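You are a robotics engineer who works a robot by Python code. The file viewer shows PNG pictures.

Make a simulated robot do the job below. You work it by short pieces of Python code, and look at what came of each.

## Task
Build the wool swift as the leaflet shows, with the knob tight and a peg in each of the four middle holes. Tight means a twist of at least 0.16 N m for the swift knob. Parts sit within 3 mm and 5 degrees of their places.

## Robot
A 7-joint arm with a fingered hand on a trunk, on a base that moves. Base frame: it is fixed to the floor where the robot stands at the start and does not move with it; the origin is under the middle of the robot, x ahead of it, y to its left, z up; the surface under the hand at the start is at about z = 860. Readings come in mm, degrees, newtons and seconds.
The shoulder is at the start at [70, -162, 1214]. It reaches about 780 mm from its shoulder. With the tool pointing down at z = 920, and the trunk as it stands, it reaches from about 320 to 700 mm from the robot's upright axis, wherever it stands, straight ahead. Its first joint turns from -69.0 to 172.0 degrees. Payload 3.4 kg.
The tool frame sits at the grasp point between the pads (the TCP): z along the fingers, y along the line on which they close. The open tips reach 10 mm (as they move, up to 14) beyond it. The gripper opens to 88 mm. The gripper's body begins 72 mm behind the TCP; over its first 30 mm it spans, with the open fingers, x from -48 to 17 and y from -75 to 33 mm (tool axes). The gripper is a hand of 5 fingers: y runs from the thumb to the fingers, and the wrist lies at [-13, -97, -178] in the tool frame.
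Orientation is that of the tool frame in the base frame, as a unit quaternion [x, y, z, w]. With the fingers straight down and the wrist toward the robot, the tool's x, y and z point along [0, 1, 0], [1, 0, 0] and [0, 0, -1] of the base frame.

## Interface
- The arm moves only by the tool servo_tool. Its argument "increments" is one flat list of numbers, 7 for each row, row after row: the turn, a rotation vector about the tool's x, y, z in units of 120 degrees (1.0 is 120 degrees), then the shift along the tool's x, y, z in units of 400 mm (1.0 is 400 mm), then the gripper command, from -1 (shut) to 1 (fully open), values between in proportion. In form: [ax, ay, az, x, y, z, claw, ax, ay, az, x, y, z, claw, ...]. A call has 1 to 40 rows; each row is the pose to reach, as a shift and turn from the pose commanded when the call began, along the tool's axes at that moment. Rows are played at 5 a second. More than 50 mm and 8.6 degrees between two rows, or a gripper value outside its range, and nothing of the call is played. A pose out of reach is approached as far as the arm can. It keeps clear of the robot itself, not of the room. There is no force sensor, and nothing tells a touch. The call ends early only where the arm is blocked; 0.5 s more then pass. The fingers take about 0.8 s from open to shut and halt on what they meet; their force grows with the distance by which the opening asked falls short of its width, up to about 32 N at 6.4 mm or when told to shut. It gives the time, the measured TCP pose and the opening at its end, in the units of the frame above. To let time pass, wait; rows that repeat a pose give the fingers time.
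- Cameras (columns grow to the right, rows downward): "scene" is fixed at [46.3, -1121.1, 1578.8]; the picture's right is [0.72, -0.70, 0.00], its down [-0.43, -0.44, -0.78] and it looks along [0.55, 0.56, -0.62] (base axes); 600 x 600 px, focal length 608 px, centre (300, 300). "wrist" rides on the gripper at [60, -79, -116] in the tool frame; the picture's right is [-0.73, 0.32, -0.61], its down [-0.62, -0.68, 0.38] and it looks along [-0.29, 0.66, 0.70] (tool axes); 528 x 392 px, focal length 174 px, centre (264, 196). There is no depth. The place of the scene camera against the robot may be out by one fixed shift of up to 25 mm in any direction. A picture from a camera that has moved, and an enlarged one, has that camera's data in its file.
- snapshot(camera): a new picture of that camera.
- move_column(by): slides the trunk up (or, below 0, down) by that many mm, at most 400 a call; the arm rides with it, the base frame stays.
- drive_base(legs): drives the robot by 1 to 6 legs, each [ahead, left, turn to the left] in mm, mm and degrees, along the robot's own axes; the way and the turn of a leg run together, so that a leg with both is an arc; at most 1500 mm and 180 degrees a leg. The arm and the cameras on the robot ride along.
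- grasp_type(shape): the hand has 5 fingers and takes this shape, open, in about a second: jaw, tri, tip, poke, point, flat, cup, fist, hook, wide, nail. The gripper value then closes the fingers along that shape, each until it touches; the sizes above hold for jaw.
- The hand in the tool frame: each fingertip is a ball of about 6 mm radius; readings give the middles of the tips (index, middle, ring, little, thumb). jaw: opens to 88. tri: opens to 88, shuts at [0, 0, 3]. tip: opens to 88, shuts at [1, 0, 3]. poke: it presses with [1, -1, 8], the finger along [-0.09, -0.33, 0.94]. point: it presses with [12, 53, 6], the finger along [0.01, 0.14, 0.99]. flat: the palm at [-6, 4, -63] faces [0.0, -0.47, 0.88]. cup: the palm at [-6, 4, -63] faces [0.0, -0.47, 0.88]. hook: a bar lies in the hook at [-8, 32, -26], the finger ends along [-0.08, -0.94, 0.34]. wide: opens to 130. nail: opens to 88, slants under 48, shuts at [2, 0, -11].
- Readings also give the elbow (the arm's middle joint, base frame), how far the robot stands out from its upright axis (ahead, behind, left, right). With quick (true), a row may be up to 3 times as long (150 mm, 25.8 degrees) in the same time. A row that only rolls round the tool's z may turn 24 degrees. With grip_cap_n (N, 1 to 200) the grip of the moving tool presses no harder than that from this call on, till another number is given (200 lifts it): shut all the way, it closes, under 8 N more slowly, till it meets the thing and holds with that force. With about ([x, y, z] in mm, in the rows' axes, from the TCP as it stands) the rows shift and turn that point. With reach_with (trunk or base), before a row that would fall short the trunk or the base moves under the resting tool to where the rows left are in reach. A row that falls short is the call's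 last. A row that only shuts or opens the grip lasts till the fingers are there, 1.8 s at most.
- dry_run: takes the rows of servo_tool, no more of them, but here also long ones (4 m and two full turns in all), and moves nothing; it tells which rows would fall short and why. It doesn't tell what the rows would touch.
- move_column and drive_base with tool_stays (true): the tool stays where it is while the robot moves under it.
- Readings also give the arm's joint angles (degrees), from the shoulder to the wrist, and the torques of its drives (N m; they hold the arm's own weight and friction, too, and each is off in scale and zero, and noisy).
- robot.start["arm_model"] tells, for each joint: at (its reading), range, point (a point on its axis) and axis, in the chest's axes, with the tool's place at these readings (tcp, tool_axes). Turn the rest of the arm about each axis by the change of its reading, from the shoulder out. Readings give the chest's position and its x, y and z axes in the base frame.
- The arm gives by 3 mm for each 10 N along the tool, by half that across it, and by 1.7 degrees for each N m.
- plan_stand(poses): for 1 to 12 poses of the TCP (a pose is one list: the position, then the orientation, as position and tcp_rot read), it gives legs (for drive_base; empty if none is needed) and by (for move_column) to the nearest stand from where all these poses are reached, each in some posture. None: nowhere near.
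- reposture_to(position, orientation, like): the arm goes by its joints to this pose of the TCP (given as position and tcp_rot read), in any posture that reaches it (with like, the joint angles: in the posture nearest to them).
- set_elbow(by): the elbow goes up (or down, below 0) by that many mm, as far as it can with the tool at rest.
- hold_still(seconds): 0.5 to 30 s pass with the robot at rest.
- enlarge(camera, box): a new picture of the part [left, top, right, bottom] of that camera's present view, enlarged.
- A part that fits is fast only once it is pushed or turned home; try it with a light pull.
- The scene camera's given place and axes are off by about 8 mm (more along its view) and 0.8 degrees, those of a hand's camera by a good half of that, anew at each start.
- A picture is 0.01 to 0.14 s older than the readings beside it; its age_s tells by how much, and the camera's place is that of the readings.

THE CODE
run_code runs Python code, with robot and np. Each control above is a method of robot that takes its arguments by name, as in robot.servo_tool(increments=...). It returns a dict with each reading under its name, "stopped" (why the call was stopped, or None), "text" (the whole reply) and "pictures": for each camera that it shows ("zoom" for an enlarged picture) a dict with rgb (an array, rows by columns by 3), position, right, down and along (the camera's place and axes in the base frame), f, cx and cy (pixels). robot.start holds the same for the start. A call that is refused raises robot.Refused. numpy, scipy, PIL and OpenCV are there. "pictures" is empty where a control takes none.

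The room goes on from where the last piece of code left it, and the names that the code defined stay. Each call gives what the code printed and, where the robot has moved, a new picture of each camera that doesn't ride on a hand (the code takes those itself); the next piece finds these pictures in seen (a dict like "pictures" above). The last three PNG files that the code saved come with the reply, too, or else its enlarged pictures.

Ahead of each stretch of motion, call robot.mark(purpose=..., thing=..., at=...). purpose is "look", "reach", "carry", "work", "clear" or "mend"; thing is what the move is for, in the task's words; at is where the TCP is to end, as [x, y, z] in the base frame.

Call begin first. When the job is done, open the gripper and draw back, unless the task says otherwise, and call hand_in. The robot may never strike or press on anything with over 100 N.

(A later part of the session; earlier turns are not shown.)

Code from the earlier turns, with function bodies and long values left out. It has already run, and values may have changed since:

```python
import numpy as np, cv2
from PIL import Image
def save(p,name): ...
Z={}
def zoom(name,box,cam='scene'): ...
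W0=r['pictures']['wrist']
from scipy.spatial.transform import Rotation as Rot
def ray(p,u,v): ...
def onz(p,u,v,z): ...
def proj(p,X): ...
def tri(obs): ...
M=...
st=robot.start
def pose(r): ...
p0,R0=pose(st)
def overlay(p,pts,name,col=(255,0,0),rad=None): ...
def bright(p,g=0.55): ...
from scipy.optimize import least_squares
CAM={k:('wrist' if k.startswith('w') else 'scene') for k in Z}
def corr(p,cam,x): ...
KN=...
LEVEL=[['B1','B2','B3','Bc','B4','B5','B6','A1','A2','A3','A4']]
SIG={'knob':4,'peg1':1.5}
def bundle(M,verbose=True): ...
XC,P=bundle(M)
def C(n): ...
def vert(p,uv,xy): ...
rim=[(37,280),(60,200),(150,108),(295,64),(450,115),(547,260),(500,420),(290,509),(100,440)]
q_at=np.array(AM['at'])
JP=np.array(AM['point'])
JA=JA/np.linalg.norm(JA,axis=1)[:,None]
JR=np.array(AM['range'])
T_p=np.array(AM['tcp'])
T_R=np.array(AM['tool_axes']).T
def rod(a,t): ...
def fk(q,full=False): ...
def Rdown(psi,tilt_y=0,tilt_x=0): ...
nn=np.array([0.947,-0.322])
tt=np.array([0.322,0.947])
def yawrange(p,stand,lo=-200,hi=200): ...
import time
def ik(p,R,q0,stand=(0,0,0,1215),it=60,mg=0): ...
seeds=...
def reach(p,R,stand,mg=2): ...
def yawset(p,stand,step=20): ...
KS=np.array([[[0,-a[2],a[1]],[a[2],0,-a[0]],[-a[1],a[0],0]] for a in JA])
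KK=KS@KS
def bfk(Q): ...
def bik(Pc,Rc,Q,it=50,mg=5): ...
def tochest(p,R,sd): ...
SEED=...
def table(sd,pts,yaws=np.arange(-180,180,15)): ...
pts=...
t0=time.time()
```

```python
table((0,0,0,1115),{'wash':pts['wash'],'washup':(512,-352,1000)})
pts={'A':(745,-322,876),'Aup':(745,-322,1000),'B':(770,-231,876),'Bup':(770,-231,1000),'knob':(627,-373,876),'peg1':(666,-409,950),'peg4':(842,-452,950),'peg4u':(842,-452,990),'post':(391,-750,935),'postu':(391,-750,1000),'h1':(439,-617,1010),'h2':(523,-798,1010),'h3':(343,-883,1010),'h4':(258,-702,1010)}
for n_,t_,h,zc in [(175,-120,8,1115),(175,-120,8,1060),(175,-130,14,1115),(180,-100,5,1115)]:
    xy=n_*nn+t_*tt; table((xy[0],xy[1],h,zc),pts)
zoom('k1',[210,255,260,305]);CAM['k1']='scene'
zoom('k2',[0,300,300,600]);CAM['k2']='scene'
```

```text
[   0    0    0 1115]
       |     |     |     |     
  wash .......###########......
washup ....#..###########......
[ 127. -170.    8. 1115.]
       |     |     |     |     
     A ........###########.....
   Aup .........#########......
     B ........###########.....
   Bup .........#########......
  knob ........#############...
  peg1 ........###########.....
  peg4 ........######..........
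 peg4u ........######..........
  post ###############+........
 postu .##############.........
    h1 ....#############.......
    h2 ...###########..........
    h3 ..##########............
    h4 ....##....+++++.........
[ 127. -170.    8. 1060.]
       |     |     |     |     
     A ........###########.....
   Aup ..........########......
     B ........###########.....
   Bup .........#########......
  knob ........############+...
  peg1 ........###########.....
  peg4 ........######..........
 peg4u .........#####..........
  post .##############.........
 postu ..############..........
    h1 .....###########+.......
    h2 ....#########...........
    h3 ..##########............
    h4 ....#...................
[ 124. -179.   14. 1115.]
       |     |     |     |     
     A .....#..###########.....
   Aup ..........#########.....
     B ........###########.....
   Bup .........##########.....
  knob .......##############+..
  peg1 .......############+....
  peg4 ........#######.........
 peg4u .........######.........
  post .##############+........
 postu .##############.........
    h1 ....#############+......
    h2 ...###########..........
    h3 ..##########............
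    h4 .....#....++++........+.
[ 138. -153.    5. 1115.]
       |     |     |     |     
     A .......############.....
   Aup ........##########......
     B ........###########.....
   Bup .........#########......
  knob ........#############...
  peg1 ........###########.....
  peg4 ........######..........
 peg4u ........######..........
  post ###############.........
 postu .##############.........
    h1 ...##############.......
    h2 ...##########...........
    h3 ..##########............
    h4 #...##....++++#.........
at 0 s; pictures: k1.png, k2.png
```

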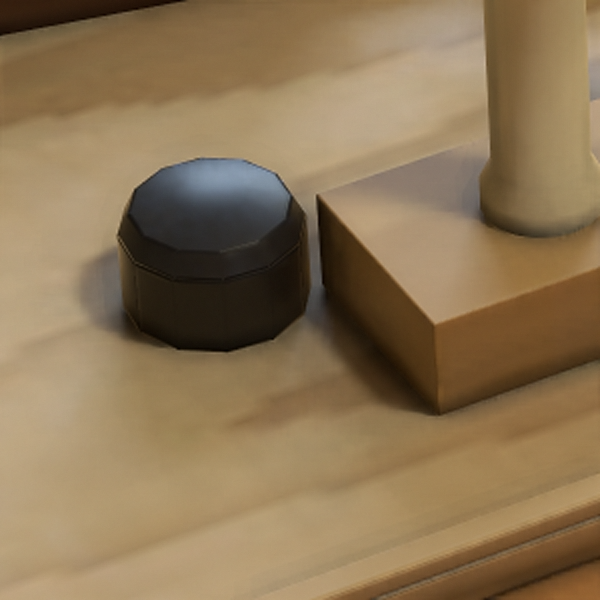

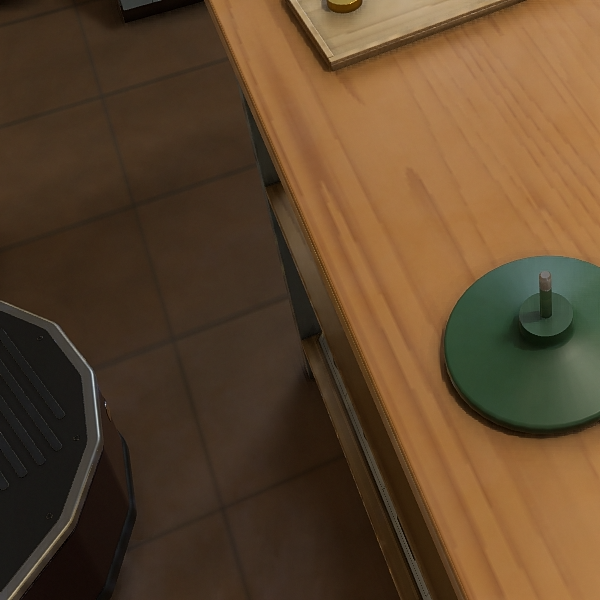

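```python
from scipy.spatial.transform import Slerp
from scipy.interpolate import PchipInterpolator
ST={'p':p0.copy(),'R':R0.copy(),'w':88.,'r':st}
def upd(r,keep=False):
    ST['r']=r
    if not keep: ST['p'],ST['R']=pose(r)
def show(r):
    p,R=pose(r); psi=np.degrees(np.arctan2(R[1,1],R[0,1]))
    print('t',r['time_s'],'stopped',r['stopped'],'pos',p,'psi %.2f'%psi,'z',np.round(R[:,2],4).tolist(),'w',r['gripper_width'],'q',r['joint angles'],'err',p-ST['p'])
def plan(keys,v=40,wv=7.0,ease=True,start=None):
    # keys: list of (p,R,w); smooth path through them, rows at most v mm / wv deg apart
    K=[start or (ST['p'],ST['R'],ST['w'])]+[(np.array(a,float),b,c) for a,b,c in keys]
    d=[max(np.linalg.norm(K[i+1][0]-K[i][0])/v,np.degrees(Rot.from_matrix(K[i+1][1]@K[i][1].T).magnitude())/wv,1e-3) for i in range(len(K)-1)]
    s=np.r_[0,np.cumsum(d)]
    fp=PchipInterpolator(s,np.array([k[0] for k in K])); fr=Slerp(s,Rot.from_matrix([k[1] for k in K])); ws=[k[2] for k in K]
    S=np.linspace(0,s[-1],600); S[-1]=s[-1]; Pp=fp(S); Rr=fr(S)
    dl=np.maximum(np.linalg.norm(np.diff(Pp,axis=0),axis=1)/v,np.degrees((Rr[1:]*Rr[:-1].inv()).magnitude())/wv)+1e-9
    L=np.r_[0,np.cumsum(dl)]
    n=max(1,int(np.ceil(L[-1])))
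    if ease and L[-1]>0.5:
        n=int(np.ceil(L[-1]+1.3)); wts=np.ones(n); wts[0]=0.5; wts[-1]=0.35
        if n>3: wts[-2]=0.85
        if n==2: wts=np.array([.6,.4])
        u=np.cumsum(wts)/wts.sum()
    else: u=np.arange(1,n+1)/n
    ss=np.clip(np.interp(u*L[-1],L,S),0,s[-1])
    return [(fp(x),fr(x).as_matrix(),float(np.interp(x,s,ws))) for x in ss]
def rows(path):
    out=[]
    for p,R,w in path:
        out+=list(np.degrees(Rot.from_matrix(ST['R'].T@R).as_rotvec())/120)+list(ST['R'].T@(p-ST['p'])/400)+[float(np.clip(2*w/88-1,-1,1))]
    return [float(x) for x in out]
def dry(path):
    r=robot.dry_run(increments=rows(path)); print(len(path),r['text']); return r
def run(path,**kw):
    r=robot.servo_tool(increments=rows(path),**kw)
    ST['p'],ST['R'],ST['w']=np.array(path[-1][0]),path[-1][1],path[-1][2]; ST['r']=r
    show(r)
    if r['stopped']: print(r['text']); upd(r)
    return r
def zm(name,cam,X,size):
    base=robot.snapshot(camera=cam)['pictures'][cam]
    u,v=proj(corr(base,cam,XC),X); W,H=(600,600) if cam=='scene' else (528,392)
    w=size;h=size*H/W
    l=int(round(np.clip(u-w/2,0,W-w)));t=int(round(np.clip(v-h/2,0,H-h)))
    p=robot.enlarge(camera=cam,box=[l,t,int(l+w),int(round(t+h))])['pictures']['zoom']; Z[name]=p;CAM[name]=cam; return p
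robot.mark(purpose='reach',thing='washer',at=[512,-352,877])
r=robot.grasp_type(shape='tri'); print(r['fingertips'],r['gripper_width']); show(r)
r=robot.move_column(by=-100); upd(r); show(r); print(r['chest position'])
path=plan([((512,-352,935),Rdown(-30),56)]); dry(path+plan([((512,-352,875),Rdown(-30),56)],start=path[-1]))
r=robot.snapshot(camera='wrist'); save(r['pictures']['wrist'],'w.png')
```

```text
[[8.0, 49.0, 2.1], [-7.6, 49.7, 3.4], [-20.4, -6.5, -42.1], [-31.1, -8.8, -46.8], [0.9, -49.9, 0.9]] 86.4
t 0.9 stopped None pos [ 486.6 -251.7 1187.6] psi 0.00 z [-0.0014, 0.0014, -1.0] w 86.4 q [-18.2, 131.5, 24.1, 112.1, 100.6, -47.6, 46.1] err [ 0.2  0.2 -0.2]
t 2.7 stopped None pos [ 485.6 -251.7 1089.1] psi 0.00 z [-0.0014, 0.0014, -1.0] w 86.4 q [-18.2, 131.5, 23.9, 112.2, 100.4, -47.3, 46.3] err [0. 0. 0.]
[0.0, -0.4, 1117.3]
9 every row is in reach
fingertips at the last pose, as now bent (base frame): [[559.0, -370.0, 871.0], [553.0, -382.0, 870.0], [497.0, -367.0, 919.0], [492.0, -374.0, 925.0], [470.0, -326.0, 872.0]]
at 3 s; pictures: scene, w.png
```

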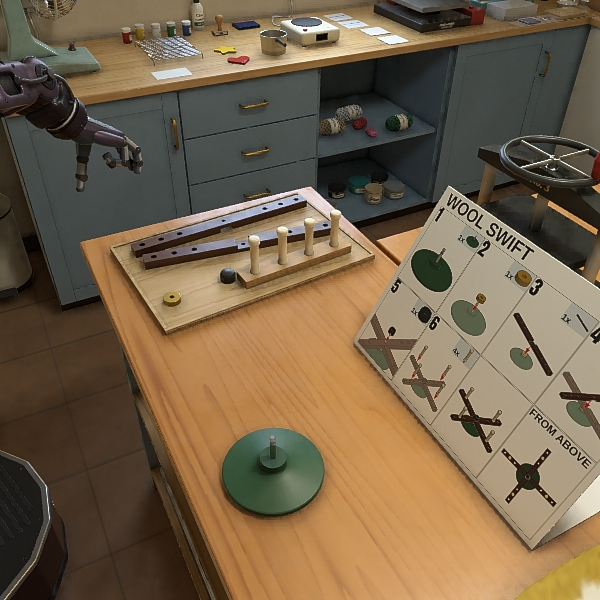

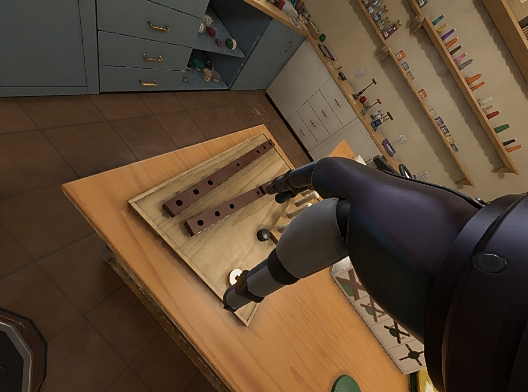

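```python
from scipy.ndimage import map_coordinates, gaussian_filter
def edges(p,X,rad,search=1.5,angs=None,sign=0,N=None):
    im=gaussian_filter(np.asarray(p['rgb']).astype(float),(0.8,0.8,0))
    angs=np.radians(np.arange(0,360,6) if angs is None else angs)
    rr=np.linspace(-search,search,61); out=[]
    for a in angs:
        d=np.array([np.cos(a),np.sin(a),0]); Q=np.array(X)+(rad+rr)[:,None]*d
        uv=proj(p,Q)-0.5
        if uv.min()<1 or uv[:,0].max()>im.shape[1]-2 or uv[:,1].max()>im.shape[0]-2: continue
        val=np.stack([map_coordinates(im[:,:,c],[uv[:,1],uv[:,0]],order=1) for c in range(3)],1)
        g=np.gradient(val,axis=0); g=np.linalg.norm(g,axis=1) if sign==0 else sign*g.sum(1)
        i=int(np.argmax(g))
        if 1<i<59:
            lo=max(0,i-6);hi=min(61,i+7); w=np.clip(g[lo:hi]-0.5*g[i],0,None)
            if w.sum()>0: out.append(np.array(X)+(rad+(rr[lo:hi]*w).sum()/w.sum())*d)
    return np.array(out)
def fitcirc(p,X,rad,search=2.0,angs=None,sign=0,fixr=False):
    X=np.array(X,float); r=rad
    for sr in (search,min(search,1.2),min(search,0.8)):
        E=edges(p,X,r,sr,angs,sign)
        if len(E)<8: return None
        s=least_squares(lambda x:np.linalg.norm(E[:,:2]-x[:2],axis=1)-(rad if fixr else x[2]),[X[0],X[1],r],loss='cauchy',f_scale=0.15)
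        X[:2]=s.x[:2]; r=rad if fixr else s.x[2]
    return X,r,float(np.median(np.abs(s.fun))),len(E)
def darkinit(p,X,rad,win=6):
    g=np.arange(-win-rad-3,win+rad+3,0.25); gx,gy=np.meshgrid(g,g)
    uv=proj(p,np.stack([X[0]+gx,X[1]+gy,X[2]+0*gx],-1))-0.5
    I=map_coordinates(np.asarray(p['rgb']).astype(float).sum(2),[uv[...,1],uv[...,0]],order=1,mode='nearest')
    gyy,gxx=np.gradient(gaussian_filter(np.log(I+20),1.5))
    k=np.arange(-rad-1,rad+1.01,0.25); kx,ky=np.meshgrid(k,k); kr=np.hypot(kx,ky)+1e-6; ring=np.exp(-((kr-rad)/0.4)**2)
    sc=cv2.filter2D(np.clip(gxx,-.03,.03),-1,ring*kx/kr)+cv2.filter2D(np.clip(gyy,-.03,.03),-1,ring*ky/kr)
    sc[np.hypot(gx,gy)>win]=-1e9; i=np.unravel_index(np.argmax(sc),sc.shape)
    return np.array([X[0]+gx[i],X[1]+gy[i],X[2]])
RAD={k:5.8 for k in P if k[0] in 'AB'}; RAD.update(Ac=4.7,Bc=4.7,wash=4.8)
def crop(p,X,r,E=None,sz=130):
    im=np.ascontiguousarray(bright(p,.7)['rgb']); uv=proj(p,X); a=np.radians(np.arange(0,360,20))
    c=proj(p,X+r*np.c_[np.cos(a),np.sin(a),0*a]); h=np.abs(c-uv).max()*1.7; s=sz/2/h
    Mx=np.array([[s,0,sz/2-.5-s*(uv[0]-.5)],[0,s,sz/2-.5-s*(uv[1]-.5)]]); o=cv2.warpAffine(im,Mx,(sz,sz),flags=cv2.INTER_CUBIC)
    for q in (c-uv)*s+sz/2: cv2.circle(o,(int(q[0]),int(q[1])),1,(0,255,0),-1)
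    return o
def sheet(ims,name,ncol=6):
    while len(ims)%ncol: ims.append(np.zeros_like(ims[0]))
    Image.fromarray(np.vstack([np.hstack(ims[i:i+ncol]) for i in range(0,len(ims),ncol)])).save(name)
def holes(tag,cam,names,Pd=None,win=6,out='s.png'):
    Pd=Pd or P; ims=[]; res={}
    base=robot.snapshot(camera=cam)['pictures'][cam]; H,W=base['rgb'].shape[:2]
    for k in names:
        cb=corr(base,cam,XC); u,v=proj(cb,Pd[k])
        if not(3<u<W-3 and 3<v<H-3 and (Pd[k]-cb['position'])@cb['along']>0): print(k,'out'); continue
        n=tag+k; zm(n,cam,Pd[k],88 if cam=='wrist' else 100); c=C(n)
        f=fitcirc(c,darkinit(c,Pd[k],RAD[k],win),RAD[k],1.2,sign=1)
        if f is None: print(k,'fail'); continue
        X,r,e,m=f; res[k]=(n,*proj(c,X)); print(k,X,X-Pd[k],'r %.2f e %.2f'%(r,e),m)
        o=crop(c,X,r); cv2.putText(o,k,(2,12),0,0.45,(255,255,0)); ims.append(o)
    if ims: sheet(ims,out)
    return res
ALLH=['B1','B2','B3','Bc','B4','B5','B6','A1','A2','A3','Ac','A4','wash']
H1=holes('w6','wrist',ALLH)
HS=holes('s6','scene',ALLH,out='s2.png')
p=zm('hand2','scene',ST['p'],100); overlay(bright(C('hand2')),np.array(ST['r']['fingertips'])@ST['R'].T+ST['p'],'a1.png',rad=6)
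```

```text
B1 [ 564.6  -183.14  883.17] [ 0.36 -2.56  0.  ] r 5.96 e 0.03 60
B2 [ 603.75 -192.74  883.15] [ 0.27 -2.47  0.  ] r 5.95 e 0.04 60
B3 [ 642.82 -202.34  883.22] [ 0.2  -2.54  0.  ] r 5.93 e 0.04 60
Bc [ 740.6  -226.32  883.18] [-0.1  -2.41  0.  ] r 4.42 e 0.11 60
B4 [ 838.42 -250.32  883.14] [-0.7  -2.54  0.  ] r 5.84 e 0.13 60
B5 [ 877.41 -259.96  883.18] [-0.9  -2.56  0.  ] r 5.82 e 0.15 59
B6 [ 916.52 -269.55  883.13] [-0.95 -2.44  0.  ] r 5.80 e 0.15 60
A1 [ 556.77 -234.64  883.16] [ 0.33 -2.33  0.  ] r 5.95 e 0.03 60
A2 [ 593.14 -251.99  883.15] [ 0.28 -2.39  0.  ] r 5.94 e 0.04 60
A3 [ 629.55 -269.34  883.11] [ 0.31 -2.24  0.  ] r 5.92 e 0.06 60
Ac [ 720.51 -312.66  873.87] [ 0.03 -2.35  0.  ] r 4.45 e 0.13 60
A4 [ 807.08 -356.32  883.13] [-4.35 -2.65  0.  ] r 6.00 e 0.23 47
wash [ 511.98 -354.29  874.76] [ 0.3  -2.23  0.  ] r 4.53 e 0.07 50
B1 [ 564.24 -180.77  883.17] [-0.01 -0.2   0.  ] r 5.92 e 0.06 60
B2 [ 603.46 -190.35  883.15] [-0.02 -0.09  0.  ] r 5.93 e 0.06 60
B3 [ 642.61 -200.01  883.22] [-0.01 -0.21  0.  ] r 5.92 e 0.08 60
Bc [ 740.8  -223.99  883.18] [ 0.11 -0.08  0.  ] r 4.49 e 0.08 60
B4 [ 839.03 -247.86  883.14] [-0.09 -0.07  0.  ] r 5.88 e 0.08 60
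B5 [ 878.26 -257.49  883.18] [-0.05 -0.09  0.  ] r 5.89 e 0.06 60
B6 [ 917.58 -267.    883.13] [0.11 0.11 0.  ] r 5.88 e 0.10 60
A1 [ 556.26 -232.54  883.16] [-0.18 -0.23  0.  ] r 5.94 e 0.07 60
A2 [ 592.76 -249.83  883.15] [-0.11 -0.23  0.  ] r 5.93 e 0.07 60
A3 [ 629.21 -267.16  883.11] [-0.03 -0.06  0.  ] r 5.94 e 0.05 60
Ac [ 720.44 -310.5   873.87] [-0.05 -0.2   0.  ] r 4.52 e 0.05 60
A4 [ 811.58 -354.05  883.13] [ 0.15 -0.38  0.  ] r 5.85 e 0.09 52
wash [ 511.38 -352.17  874.76] [-0.3  -0.11  0.  ] r 4.60 e 0.13 59
at 3 s; pictures: s.png, s2.png, a1.png
```

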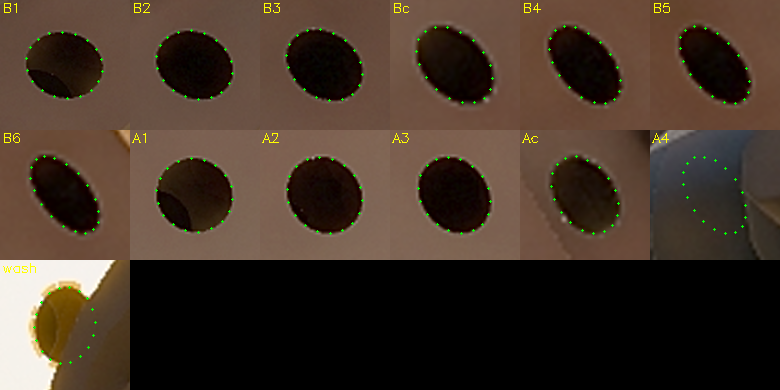

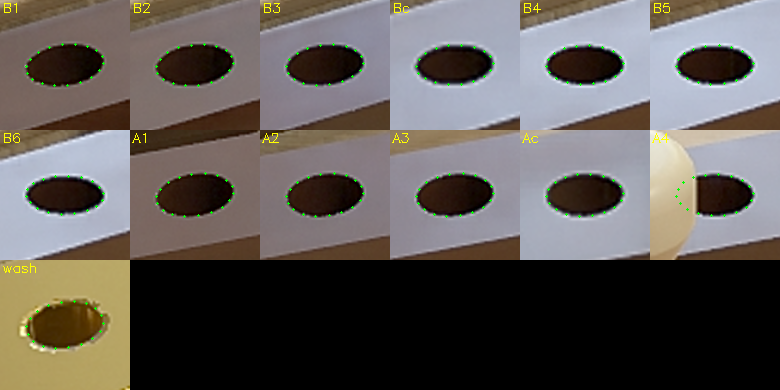

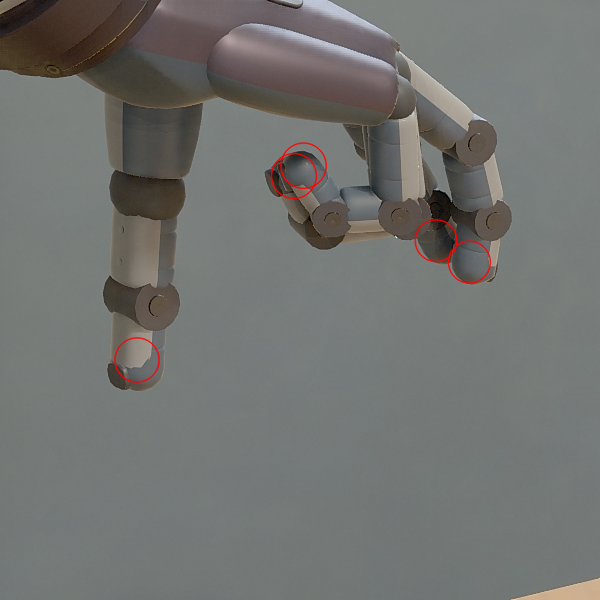

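```python
def camtool(p,r):
    pp,R=pose(r); B=np.array([p['right'],p['down'],p['along']]).T
    return R.T@(p['position']-pp),R.T@B
for p,r in [(W0,st),(Z['w6B1'],ST['r'])]:
    a,B=camtool(p,r); print(a,np.round(B.T,4).tolist())
r=robot.snapshot(camera='wrist'); print(r['text']); print(r.keys())
print(Z['w6B1']['position'],Z['w6A1']['position'],r['pictures']['wrist']['position'],W0['position'])
print(ST['r']['text'])
```

```text
[  60.37  -79.77 -117.7 ] [[-0.7261, 0.3213, -0.6078], [-0.6234, -0.6804, 0.3853], [-0.2897, 0.6587, 0.6945]]
[  58.86  -77.46 -115.61] [[-0.7256, 0.3212, -0.6085], [-0.6234, -0.6812, 0.3839], [-0.2912, 0.6579, 0.6946]]
taken
dict_keys(['stopped', 'text', 'taken', 'pictures'])
[ 408.3 -193.  1204.9] [ 408.3 -193.  1204.9] [ 408.3 -193.  1204.9] [ 406.8 -191.7 1305.7]
time_s: 2.7
position: [485.6, -251.7, 1089.1]
tcp_rot: [0.707, 0.707, 0.0, -0.001]
gripper_width: 86.4
shape: tri
fingertips: [[8.0, 49.0, 2.1], [-7.6, 49.7, 3.4], [-21.0, -5.1, -45.8], [-29.7, -6.2, -52.1], [0.9, -49.9, 0.9]]
joint angles: [-18.2, 131.5, 23.9, 112.2, 100.4, -47.3, 46.3]
joint torques: [7.99, 6.91, 3.98, -1.81, -0.18, 0.41, 0.07]
elbow: [162.3, -382.9, 1310.3]
trunk travel left (down, up): [-600.0, 340.0]
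robot x, y, heading: [3.6, 0.6, 0.1]
stands out: [551.0, 261.0, 261.0, 464.0]
chest position: [0.0, -0.4, 1117.3]
chest axes: [[1.0, 0.0, -0.0002], [0.0, 1.0, 0.001], [0.0002, -0.001, 1.0]]
at 3 s; pictures: none, as the robot has not moved
```

```python
m0=np.array([59.8,-78.8,-116.3])
def orth(B):
    u,s,vt=np.linalg.svd(B); return u@vt
Bm=orth(camtool(W0,st)[1]+camtool(Z['w6B1'],ST['r'])[1])
GRP={}; NU={}
def fixw(p,r):
    p=dict(p); pp,R=pose(r); B=orth(np.array([p['right'],p['down'],p['along']]).T); Rt=B@Bm.T
    p['position']=0.85*(pp+Rt@m0)+0.15*np.array(p['position']); p['grp']=r['time_s']; p['tp']=pp; p['tR']=Rt; return p
for n in list(Z):
    if CAM.get(n)=='wrist': Z[n]=fixw(Z[n],ST['r'] if n.startswith('w6') else st)
CAM['hand2']='scene'
def corr(p,cam,x,nu=None):
    q=dict(p); B=orth(np.array([p['right'],p['down'],p['along']],float).T)
    d=x[:6] if cam=='scene' else x[6:12]+(nu if nu is not None else NU.get(p.get('grp'),0))
    q['position']=np.array(p['position'])+B@d[:3]
    B=B@Rot.from_rotvec(np.radians(d[3:])).as_matrix()
    q['right'],q['down'],q['along']=B.T
    return q
def snap(cam):
    b=robot.snapshot(camera=cam)['pictures'][cam]
    return fixw(b,ST['r']) if cam=='wrist' else b
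def zm(name,cam,X,size):
    base=snap(cam)
    u,v=proj(corr(base,cam,XC),X); W,H=(600,600) if cam=='scene' else (528,392)
    w=size;h=size*H/W
    l=int(round(np.clip(u-w/2,0,W-w)));t=int(round(np.clip(v-h/2,0,H-h)))
    p=robot.enlarge(camera=cam,box=[l,t,int(l+w),int(round(t+h))])['pictures']['zoom']
    if cam=='wrist': p=fixw(p,ST['r'])
    Z[name]=p;CAM[name]=cam; return p
def bundle(M,verbose=True):
    names=list(M); X0=np.array([P[k] if k in P else tri([(C(n),u,v) for n,u,v in M[k]])[0] for k in names])
    used={n for k in names for n,u,v in M[k]}|{k[0] for k in KN}
    G=sorted({Z[n]['grp'] for n in used if CAM[n]=='wrist'}); o=12+6*len(G)
    Bs={n:orth(np.array([Z[n]['right'],Z[n]['down'],Z[n]['along']],float).T) for n in used}
    def res(x):
        r=list(x[:3]/18)+list(x[3:6]/0.6)+list(x[6:9]/3.5)+list(x[9:12]/0.4)
        nu=x[12:o].reshape(-1,6); r+=list((nu/[.5,.5,.5,.06,.06,.06]).ravel())
        D={g:x[6:12]+nu[i] for i,g in enumerate(G)}; D[None]=x[:6]
        RR={g:Rot.from_rotvec(np.radians(d[3:])).as_matrix() for g,d in D.items()}
        def pj(n,X):
            p=Z[n]; g=p.get('grp'); q=RR[g].T@(Bs[n].T@(X-p['position'])-D[g][:3]); return np.array([p['cx'],p['cy']])+p['f']*q[:2]/q[2],q[2]
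        Xs=dict(zip(names,x[o:].reshape(-1,3)))
        for k in names:
            for n,u,v in M[k]:
                r+=list((pj(n,Xs[k])[0]-[u,v])/(SIG.get(k,1)*max(0.6,Z[n]['f']*(0.0006 if CAM[n]=='wrist' else 0.00015))))
        for n,u,v,X,s in KN:
            a,dd=pj(n,X); r+=list((a-[u,v])*dd/Z[n]['f']/s)
        for L in LEVEL:
            z=np.array([Xs[k][2] for k in L if k in Xs]); r+=list((z-z.mean())/0.15)
        return np.array(r)
    s=least_squares(res,np.r_[XC,np.zeros(o-12),X0.ravel()],loss='soft_l1')
    x=s.x; Pn=dict(zip(names,x[o:].reshape(-1,3)))
    NU.update({g:x[12+6*i:18+6*i] for i,g in enumerate(G)})
    sd=np.sqrt(np.diag(np.linalg.inv(s.jac.T@s.jac)))
    if verbose:
        print('cost',s.cost,'scene',x[:6],'wrist',x[6:12]); print('sd',sd[:12]); print({g:NU[g].round(2).tolist() for g in G})
        for i,k in enumerate(names): print(k,Pn[k],sd[o+3*i:o+3+3*i],[round(float(np.linalg.norm(proj(corr(Z[n],CAM[n],x),Pn[k])-[u,v])),1) for n,u,v in M[k]])
    return x[:12],Pn
for k in ALLH:
    if k not in('A4',): M[k][0]=HS[k]
    if k not in('A4','wash'): M[k].append(H1[k])
XC,P=bundle(M)
path=plan([((512,-352,940),Rdown(-30),54)]); r=run(path); print(r['fingertips'])
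save(snap('wrist'),'w.png')
```

```text
cost 10.034752911242535 scene [ 9.81  4.68 11.83 -0.45  0.95  0.07] wrist [-1.47 -2.2   4.49  0.03  0.52 -0.39]
sd [7.72 3.8  8.22 0.14 0.36 0.26 1.08 1.16 1.69 0.28 0.23 0.34]
{0.0: [0.07, 0.17, -0.08, -0.03, 0.02, -0.01], 2.7: [-0.1, -0.21, 0.14, 0.03, -0.01, 0.01]}
B1 [ 562.5  -181.74  885.09] [1.51 1.52 2.65] [0.2, 0.1, 0.1]
B2 [ 601.53 -191.31  885.09] [1.62 1.55 2.64] [0.1, 0.2, 0.1]
B3 [ 640.45 -200.89  885.11] [1.8  1.62 2.64] [0.1, 0.3, 0.2]
Bc [ 737.9  -224.75  885.09] [2.4  1.97 2.64] [0.0, 0.2, 0.2]
B4 [ 835.3  -248.48  885.07] [3.12 2.48 2.64] [0.1, 0.2, 0.1]
B5 [ 874.2  -258.09  885.09] [3.44 2.7  2.64] [0.1, 0.0, 0.1]
B6 [ 913.14 -267.55  885.08] [3.76 2.94 2.64] [0.0, 0.2, 0.2]
A1 [ 554.8  -233.2   885.07] [1.3  1.32 2.63] [0.0, 0.2, 0.2]
A2 [ 591.07 -250.44  885.08] [1.38 1.35 2.63] [0.0, 0.2, 0.1]
A3 [ 627.31 -267.72  885.08] [1.53 1.44 2.63] [0.1, 0.1, 0.2]
Ac [ 717.9  -310.82  875.89] [2.13 1.88 2.71] [0.1, 0.2, 0.4]
A4 [ 808.24 -353.72  885.06] [2.85 2.38 2.64] [0.2, 0.3]
wash [ 510.41 -352.54  876.91] [1.24 1.56 2.73] [0.1, 0.1]
peg1 [ 663.74 -408.79  960.46] [1.85 1.95 2.12] [0.7, 1.6]
knob [ 625.49 -373.3   884.78] [1.85 1.97 2.9 ] [0.8, 1.3]
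t 4.5 stopped None pos [ 510.5 -352.7  940.4] psi -30.16 z [0.0017, 0.001, -1.0] w 46.0 q [-37.6, 130.0, 13.5, 108.0, 67.0, -43.3, 91.1] err [-1.5 -0.7  0.4]
[[7.4, 28.8, 3.2], [-8.3, 29.7, 3.1], [-20.6, -5.9, -48.3], [-30.7, -6.7, -51.7], [0.9, -26.8, 2.5]]
at 5 s; pictures: scene, w.png
```

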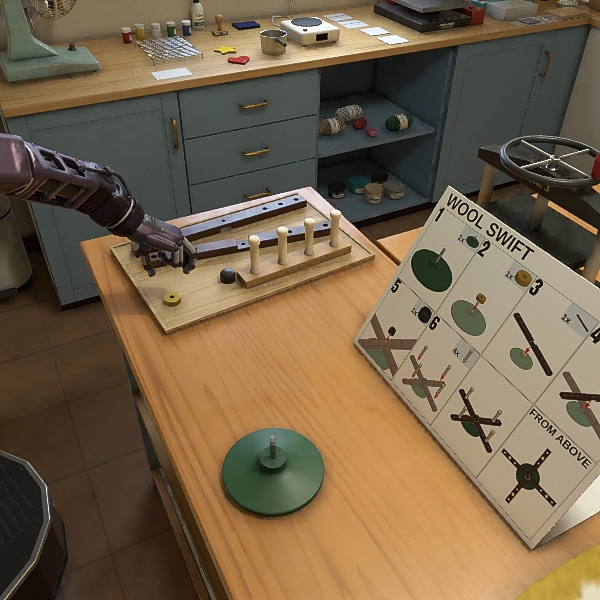

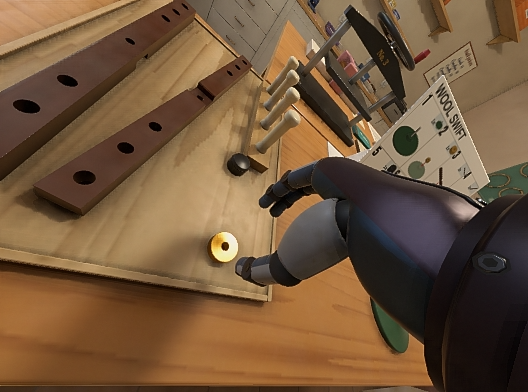

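```python
H2=holes('w7','wrist',ALLH,win=7)
def tipsw(r=None):
    r=r or ST['r']; p,R=pose(r); return np.array(r['fingertips'])@R.T+p
p=zm('hand3','scene',ST['p']+[0,0,-20],100); overlay(bright(C('hand3')),tipsw(),'a1.png',rad=6)
p=zm('w7h','wrist',ST['p']+[0,0,-20],130); overlay(bright(C('w7h')),tipsw(),'a2.png',rad=6)
```

```text
B1 out
B2 [ 603.22 -189.1   885.09] [1.68 2.21 0.  ] r 6.03 e 0.02 60
B3 [ 642.44 -198.81  885.11] [2.   2.08 0.  ] r 6.01 e 0.03 60
Bc [ 740.21 -222.98  885.09] [2.3  1.77 0.  ] r 4.57 e 0.03 60
B4 [ 837.48 -247.03  885.07] [2.18 1.45 0.  ] r 5.93 e 0.09 60
B5 [ 876.08 -256.6   885.09] [1.89 1.49 0.  ] r 5.92 e 0.07 60
B6 [ 914.88 -266.15  885.08] [1.74 1.4  0.  ] r 5.98 e 0.12 60
A1 [ 556.05 -231.3   885.07] [1.25 1.91 0.  ] r 6.04 e 0.02 60
A2 [ 592.64 -248.77  885.08] [1.57 1.68 0.  ] r 6.02 e 0.02 60
A3 [ 629.16 -266.19  885.08] [1.85 1.53 0.  ] r 6.00 e 0.02 60
Ac [ 720.05 -309.61  875.89] [2.15 1.2  0.  ] r 4.51 e 0.06 55
A4 [ 810.77 -352.89  885.06] [2.54 0.83 0.  ] r 5.92 e 0.09 60
wash [ 510.93 -352.    876.91] [0.51 0.53 0.  ] r 4.63 e 0.03 59
at 5 s; pictures: s.png, a1.png, a2.png
```

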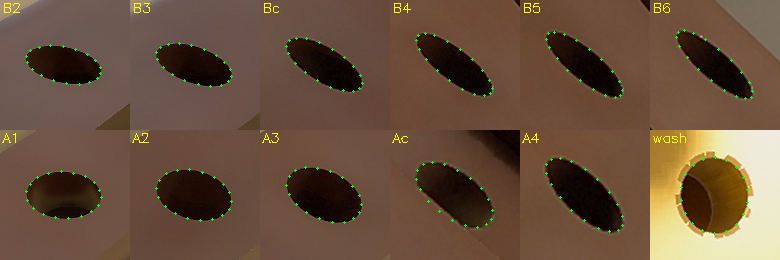

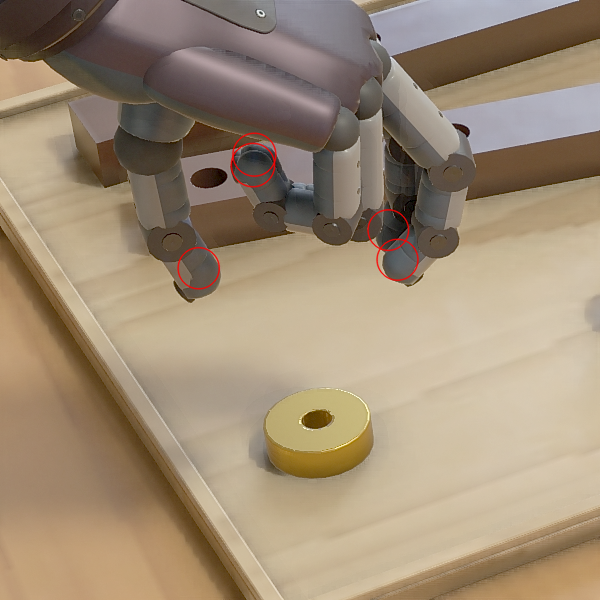

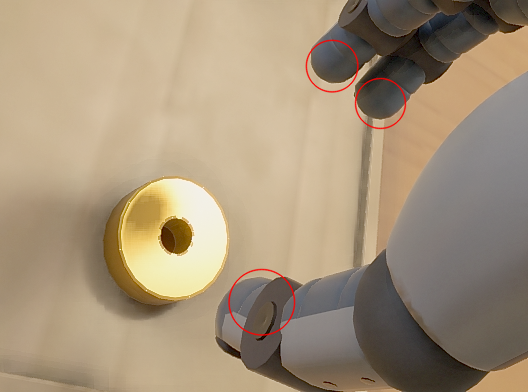

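```python
for k in H2:
    if k!='Ac': M[k].append(H2[k])
tw=tipsw()
KN=[k for k in KN if not (k[0] in('wh1','hand0'))]+[('w7h',333,61,tw[0],0.7),('w7h',380,97,tw[1],0.7),('hand3',401,262,tw[1],1.0)]
XC,P=bundle(M)
for n,u,v,X,s in KN: print(n,(proj(C(n),X)-[u,v])*np.linalg.norm(X-C(n)['position'])/C(n)['f'])
print(np.linalg.norm(P['B1']-P['B6']),np.linalg.norm(P['B2']-P['B5']))
c=C('w7wash'); f=fitcirc(c,P['wash'],15.5,2.0); print(f)
cb=C('b'); zt=P['A1'][2]
c1=onz(cb,147,284,zt); print('floor',vert(cb,(156,329),c1[:2])); f=onz(cb,313,523,P['wash'][2]); print(vert(cb,(318,550),f[:2]))
overlay(bright(C('w7h')),tw,'a2.png',rad=6)
```

```text
cost 12.687806620987025 scene [ 3.89  4.77 17.11 -0.39  1.17  0.21] wrist [-1.41 -1.31  6.22  0.11  0.55 -0.11]
sd [5.2  2.4  3.1  0.11 0.27 0.16 0.68 0.74 0.79 0.15 0.14 0.2 ]
{0.0: [0.09, 0.04, -0.22, -0.07, 0.01, -0.03], 2.7: [-0.03, -0.57, 0.1, 0.03, -0.01, 0.01], 4.5: [-0.08, 0.39, 0.18, 0.02, 0.0, 0.02]}
B1 [ 563.02 -182.06  886.55] [0.92 0.64 0.86] [0.2, 0.2, 0.1]
B2 [ 601.81 -191.68  886.55] [0.92 0.71 0.85] [0.1, 0.1, 0.1, 0.0]
B3 [ 640.52 -201.29  886.57] [0.95 0.81 0.86] [0.2, 0.3, 0.0, 0.1]
Bc [ 737.43 -225.27  886.54] [1.09 1.15 0.86] [0.0, 0.3, 0.1, 0.1]
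B4 [ 834.3  -249.23  886.52] [1.29 1.56 0.86] [0.0, 0.2, 0.1, 0.1]
B5 [ 873.01 -258.83  886.51] [1.39 1.74 0.86] [0.1, 0.2, 0.1, 0.2]
B6 [ 911.77 -268.39  886.52] [1.49 1.91 0.86] [0.0, 0.3, 0.1, 0.1]
A1 [ 555.16 -233.14  886.52] [0.72 0.57 0.84] [0.1, 0.2, 0.1, 0.0]
A2 [ 591.16 -250.39  886.52] [0.71 0.63 0.84] [0.1, 0.2, 0.1, 0.0]
A3 [ 627.16 -267.64  886.51] [0.72 0.73 0.84] [0.2, 0.1, 0.0, 0.1]
Ac [ 717.2  -310.73  877.26] [0.86 1.1  0.86] [0.0, 0.2, 0.2]
A4 [ 806.9  -353.77  886.52] [1.05 1.49 0.83] [0.4, 0.3, 0.2]
wash [ 510.52 -351.56  878.27] [0.49 0.56 0.8 ] [0.0, 0.5, 0.2]
peg1 [ 662.73 -408.09  961.37] [0.95 1.1  0.92] [0.8, 1.9]
knob [ 624.98 -372.55  886.05] [1.14 1.24 1.41] [0.8, 1.3]
hand1 [ 0.56 -0.82]
hand1 [ 0.33 -0.91]
hand1 [0.38 0.34]
hand1 [ 0.08 -0.26]
wh2 [0.33 0.25]
wh2 [-0.56 -1.11]
wh2 [-1.38 -0.32]
w7h [-0.21  0.26]
w7h [0.29 0.69]
hand3 [-0.17  0.53]
359.2768244467312 279.3918209931882
(array([ 510.52, -351.56,  878.27]), np.float64(15.182698239522596), 0.026955696857896783, 58)
floor [ 531.58 -236.68  868.69]
[ 502.17 -364.43  867.81]
at 5 s; pictures: a2.png
```

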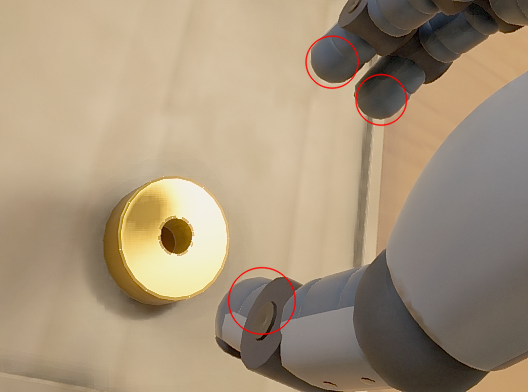

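```python
def err(): return pose(ST['r'])[0]-ST['p']
R=Rdown(-30); tgt=np.array([510.5,-351.6,878.3])-R@np.array([-0.2,1.2,0])
robot.mark(purpose='reach',thing='washer',at=tgt.tolist())
e=err()*0.8
r=run(plan([(tgt-e,R,54)],v=25))
print(tipsw())
p=zm('w8h','wrist',ST['p'],100); overlay(bright(C('w8h')),tipsw(),'a2.png',rad=6)
p=zm('hand4','scene',ST['p'],60); overlay(bright(C('hand4')),tipsw(),'a1.png',rad=6)
H=holes('w8','wrist',['wash','A1','A2','A3','B3','Bc'])
```

```text
t 5.9 stopped None pos [ 511.5 -349.3  881.3] psi -30.00 z [-0.001, 0.0017, -1.0] w 52.4 q [-49.1, 128.8, 16.7, 107.0, 54.9, -42.1, 101.5] err [0.74 0.97 3.32]
[[ 542.51 -360.38  877.85]
 [ 536.54 -370.91  877.14]
 [ 495.92 -363.45  928.59]
 [ 490.4  -372.63  932.98]
 [ 481.58 -333.52  879.26]]
wash [ 512.11 -352.03  878.27] [ 1.59 -0.47  0.  ] r 4.86 e 0.12 59
A1 [ 556.94 -232.98  886.52] [1.78 0.16 0.  ] r 5.96 e 0.02 60
A2 [ 593.04 -250.24  886.52] [1.88 0.15 0.  ] r 5.95 e 0.02 60
A3 [ 629.14 -267.49  886.51] [1.98 0.15 0.  ] r 5.93 e 0.03 60
B3 [ 642.44 -201.01  886.57] [1.91 0.28 0.  ] r 5.94 e 0.01 36
Bc out
at 6 s; pictures: scene, a2.png, a1.png, s.png
```

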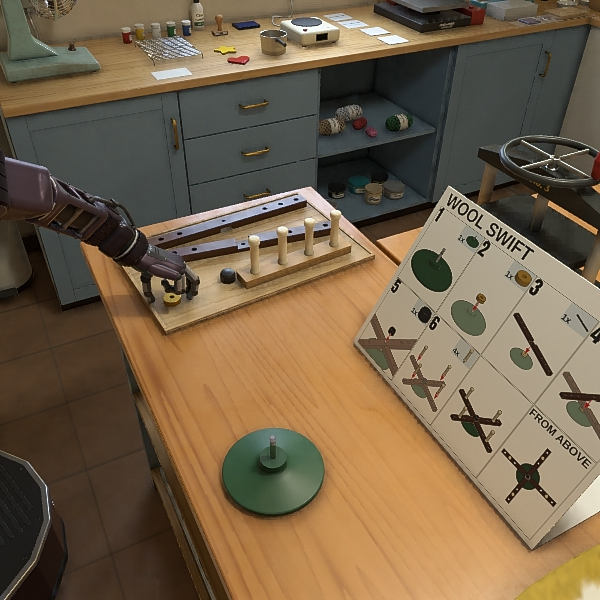

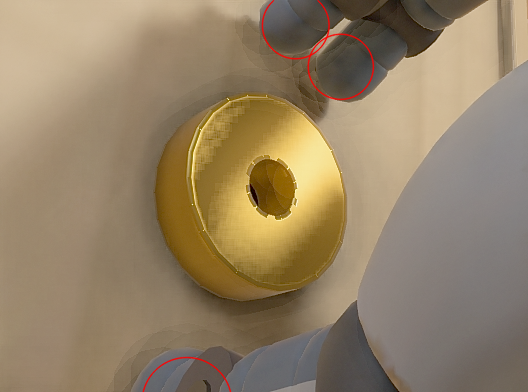

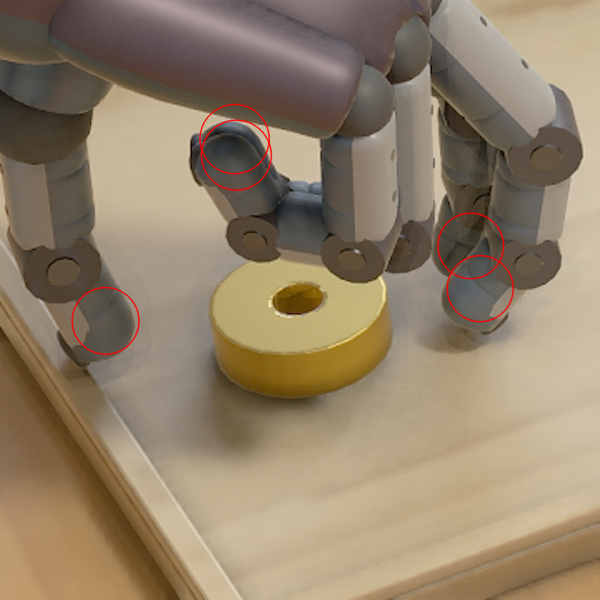

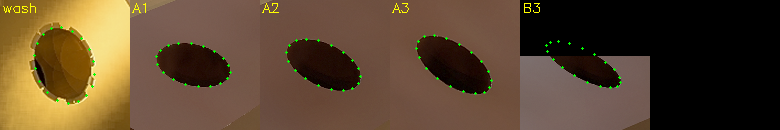

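```python
print(ST['r']['text']); print(robot.snapshot(camera='wrist')['pictures']['wrist']['position']-Z['w8h']['tR']@m0)
p=zm('w8t','wrist',tipsw()[4],150); save(bright(p,.8),'a2.png')
p=zm('hand5','scene',tipsw()[4],60); save(bright(p,.8),'a1.png')
for k in ['wash','A1','A2','A3']: M[k].append(H[k])
def locate(H,names):
    # wrist view offset that best explains known points
    def f(d): return np.concatenate([(proj(corr(Z[H[k][0]],'wrist',XC,d),P[k])-H[k][1:]) for k in names]+[d[3:]/0.08])
    s=least_squares(f,np.zeros(6)); p=Z[H[names[0]][0]]; B=np.array([p['right'],p['down'],p['along']]).T
    tp=p['position']+B@s.x[:3]-p['tR']@m0; print('tool by sight',tp,'rot',s.x[3:],'res',np.abs(s.fun).max()); NU[p['grp']]=s.x; return tp
locate(H,['wash','A1','A2','A3']); print(ST['p'])
```

```text
time_s: 5.9
position: [511.5, -349.3, 881.3]
tcp_rot: [0.866, 0.5, 0.0, -0.001]
gripper_width: 52.4
shape: tri
fingertips: [[5.9, 32.4, 3.4], [-6.2, 32.5, 4.1], [-20.0, -6.5, -47.3], [-30.7, -6.7, -51.7], [-1.3, -33.8, 2.1]]
joint angles: [-49.1, 128.8, 16.7, 107.0, 54.9, -42.1, 101.5]
joint torques: [7.2, 5.39, 1.64, 0.02, 0.22, 0.08, -0.05]
elbow: [238.4, -398.0, 1226.3]
joints allow a turn about the tool's z of: [80.0, -110.0]
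trunk travel left (down, up): [-600.0, 340.0]
robot x, y, heading: [3.6, 0.6, 0.1]
stands out: [562.0, 261.0, 261.0, 474.0]
chest position: [-0.4, -0.0, 1117.5]
chest axes: [[1.0, 0.0, 0.0002], [0.0, 1.0, 0.0006], [-0.0002, -0.0006, 1.0]]
[ 510.74 -349.77  880.63]
tool by sight [ 509.95 -349.39  880.67] rot [-0.01  0.01  0.05] res 0.701863047663096
[ 510.76 -350.27  877.98]
at 6 s; pictures: a2.png, a1.png
```

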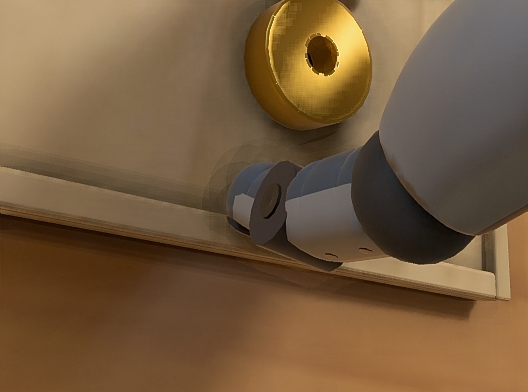

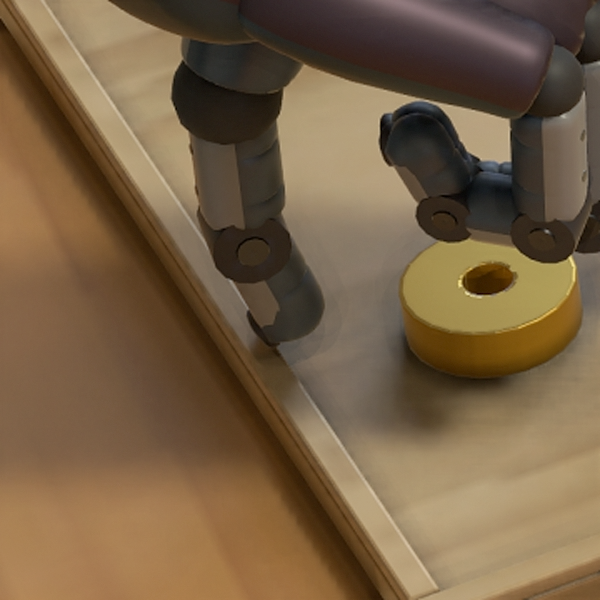

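```python
r=run([(ST['p']+[0.5,-0.5,1.0],ST['R'],42)]*2,grip_cap_n=12); print(r['fingertips'],r['joint torques'])
H=holes('w9','wrist',['wash','A1','A2','A3']); locate(H,['A1','A2','A3'])
p=zm('w9h','wrist',ST['p'],110); overlay(bright(C('w9h')),tipsw(),'a2.png',rad=6)
p=zm('hand6','scene',ST['p'],60); overlay(bright(C('hand6')),tipsw(),'a1.png',rad=6)
```

```text
t 6.9 stopped None pos [ 510.1 -350.1  881.7] psi -30.00 z [-0.002, 0.0035, -1.0] w 46.5 q [-49.0, 128.9, 16.6, 106.8, 55.3, -41.9, 101.1] err [-1.16  0.67  2.72]
[[7.0, 26.2, 2.7], [-8.1, 25.7, 3.2], [-20.0, -6.5, -47.3], [-30.7, -6.7, -51.7], [0.7, -34.0, 2.0]] [8.78, 4.86, 2.35, -0.71, -0.15, -0.18, -0.04]
wash [ 510.39 -352.14  878.27] [-0.13 -0.59  0.  ] r 4.85 e 0.14 60
A1 [ 555.23 -233.05  886.52] [0.06 0.09 0.  ] r 5.95 e 0.02 60
A2 [ 591.32 -250.31  886.52] [0.16 0.08 0.  ] r 5.94 e 0.02 60
A3 [ 627.41 -267.56  886.51] [0.25 0.08 0.  ] r 5.93 e 0.02 60
tool by sight [ 510.22 -350.23  881.42] rot [-0.02  0.    0.01] res 0.20969900861596072
at 7 s; pictures: scene, s.png, a2.png, a1.png
```

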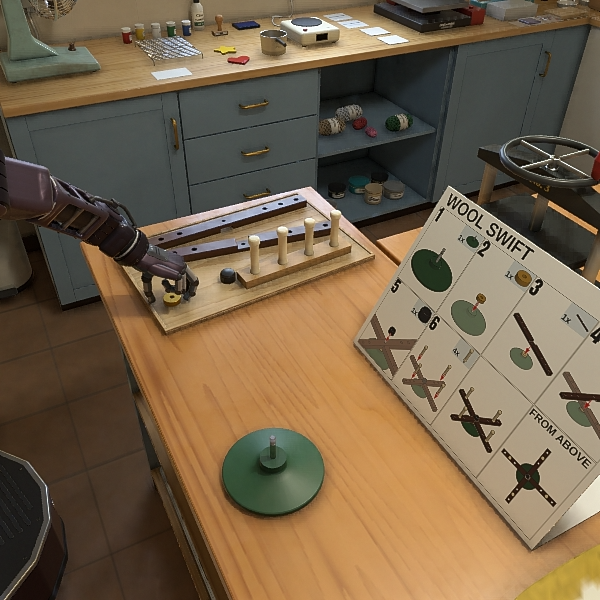

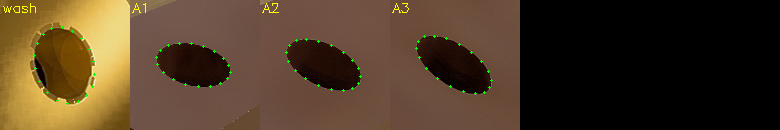

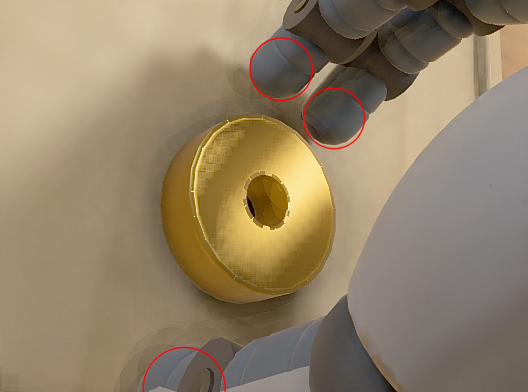

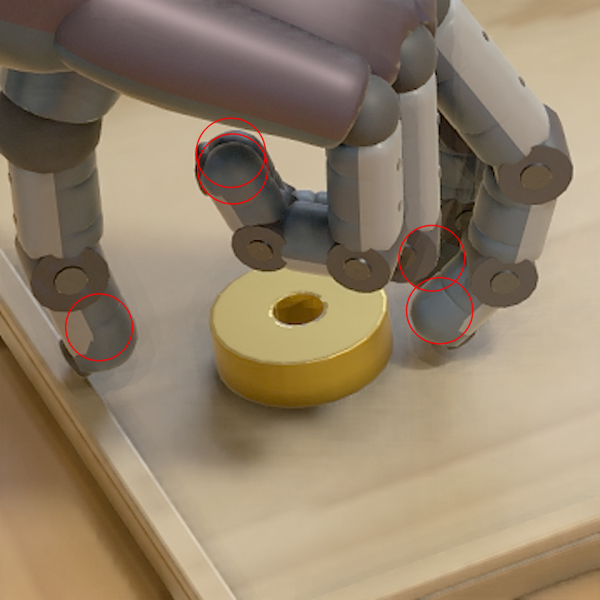

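```python
tg=np.array([510.5,-351.8,878.6])-R@np.array([-0.2,0.5,0])+[0.8,-0.4,0]
robot.mark(purpose='mend',thing='washer',at=tg.tolist())
up=ST['p']+[0,0,5.0]
r=run([(up,R,42),(up,R,42),((up+tg)/2+[0,0,1.5],R,42),(tg+[0,0,1],R,42),(tg,R,42)],grip_cap_n=12); print(r['fingertips'],r['joint torques'])
H=holes('w9','wrist',['wash','A1','A2','A3']); locate(H,['A1','A2','A3'])
p=zm('w9h','wrist',ST['p'],110); overlay(bright(C('w9h')),tipsw(),'a2.png',rad=6)
p=zm('hand6','scene',ST['p'],60); overlay(bright(C('hand6')),tipsw(),'a1.png',rad=6)
```

```text
t 8.7 stopped None pos [ 511.7 -351.8  878.3] psi -30.10 z [0.0045, 0.0003, -1.0] w 41.9 q [-49.6, 128.6, 16.9, 106.9, 53.9, -42.2, 102.0] err [ 0.73 -0.02 -0.3 ]
[[7.4, 26.2, 3.8], [-8.1, 27.0, 2.7], [-20.0, -6.5, -47.3], [-30.7, -6.7, -51.7], [-0.2, -26.8, 3.7]] [9.23, 5.4, 3.32, 0.2, 0.03, 0.15, 0.09]
wash [ 513.64 -353.47  878.27] [ 3.12 -1.91  0.  ] r 4.83 e 0.14 59
A1 [ 556.27 -233.73  886.52] [ 1.11 -0.59  0.  ] r 5.94 e 0.01 60
A2 [ 592.26 -250.92  886.52] [ 1.1  -0.52  0.  ] r 5.93 e 0.02 60
A3 [ 628.24 -268.1   886.51] [ 1.09 -0.46  0.  ] r 5.92 e 0.02 60
tool by sight [ 510.43 -351.38  878.39] rot [-0.03  0.    0.01] res 0.3467912953700594
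at 9 s; pictures: scene, s.png, a2.png, a1.png
```

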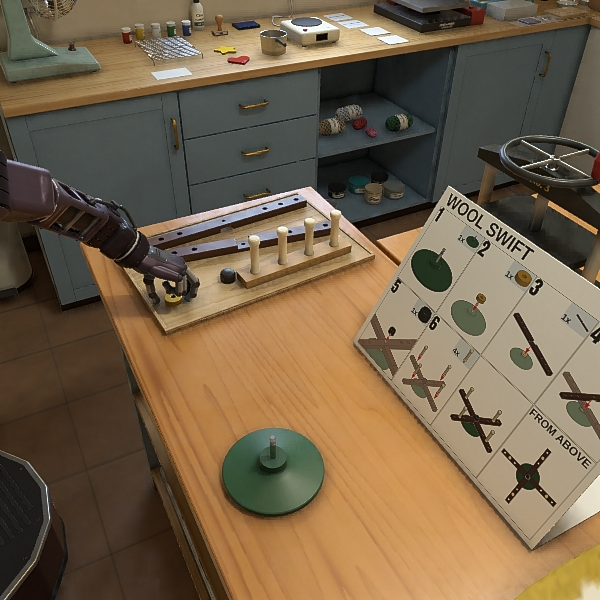

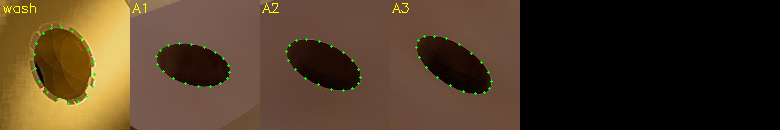

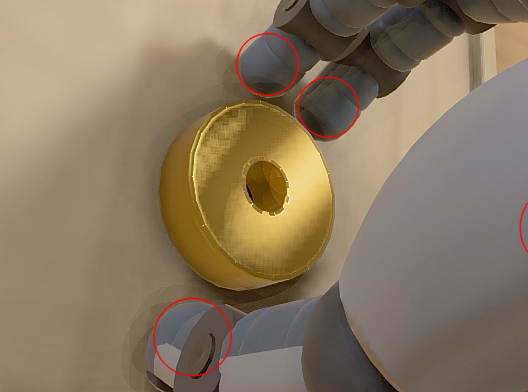

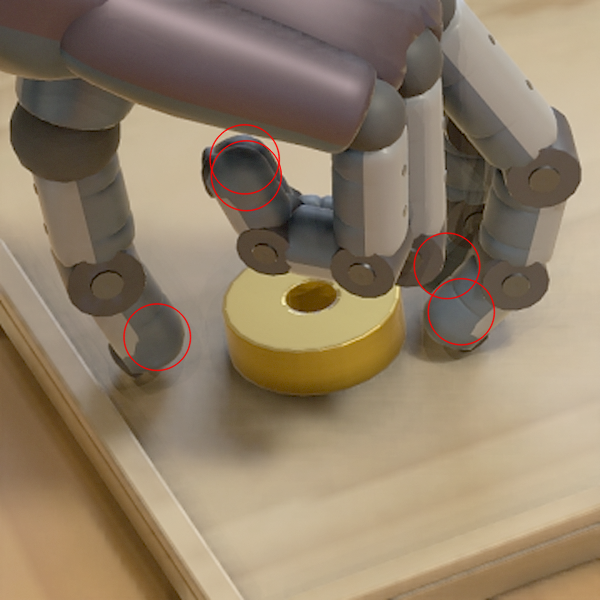

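```python
robot.mark(purpose='reach',thing='washer',at=ST['p'].tolist())
r=run([(ST['p']+[0.5,-0.3,0.2],R,0)],grip_cap_n=12); print(r['fingertips'],r['joint torques'])
p=zm('w9h','wrist',ST['p'],110); overlay(bright(C('w9h')),tipsw(),'a2.png',rad=6)
p=zm('hand6','scene',ST['p'],60); overlay(bright(C('hand6')),tipsw(),'a1.png',rad=6)
ca=C('a')
for z in (865,):
    Q=np.array([onz(ca,*uv,z) for uv in rim])[:,:2]; A=np.c_[2*Q,np.ones(len(Q))]; s=np.linalg.lstsq(A,(Q**2).sum(1),rcond=None)[0]; print(z,s[:2],np.sqrt(s[2]+s[:2]@s[:2])); bc=s[:2]
ch=C('h'); print('hub top',vert(ch,(281,370),bc),'post top',vert(ch,(275.5,173),bc))
path=plan([((511,-352,905),Rdown(-30),0),((480,-450,985),Rdown(-33),0),((425,-640,990),Rdown(-40),0)]); dry(path)
```

```text
t 9.5 stopped None pos [ 510.4 -351.1  878.5] psi -30.00 z [0.0007, 0.0027, -1.0] w 29.9 q [-49.5, 128.6, 16.9, 107.0, 54.3, -42.1, 101.8] err [-1.07  0.98 -0.3 ]
[[6.1, 17.6, 3.1], [-7.8, 19.7, 2.9], [-20.0, -6.5, -47.3], [-30.7, -6.7, -51.7], [-1.1, -24.9, 2.8]] [9.65, 6.14, 3.04, -1.1, -0.12, -0.02, -0.01]
865 [ 392.48 -743.68] 70.48635819204621
hub top [ 392.27 -743.5   893.2 ] post top [ 392.29 -743.51  934.37]
11 every row is in reach
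fingertips at the last pose, as now bent (base frame): [[444.0, -645.0, 986.0], [435.0, -658.0, 986.0], [408.0, -651.0, 1036.0], [401.0, -658.0, 1041.0], [406.0, -624.0, 986.0]]
at 9 s; pictures: scene, a2.png, a1.png
```

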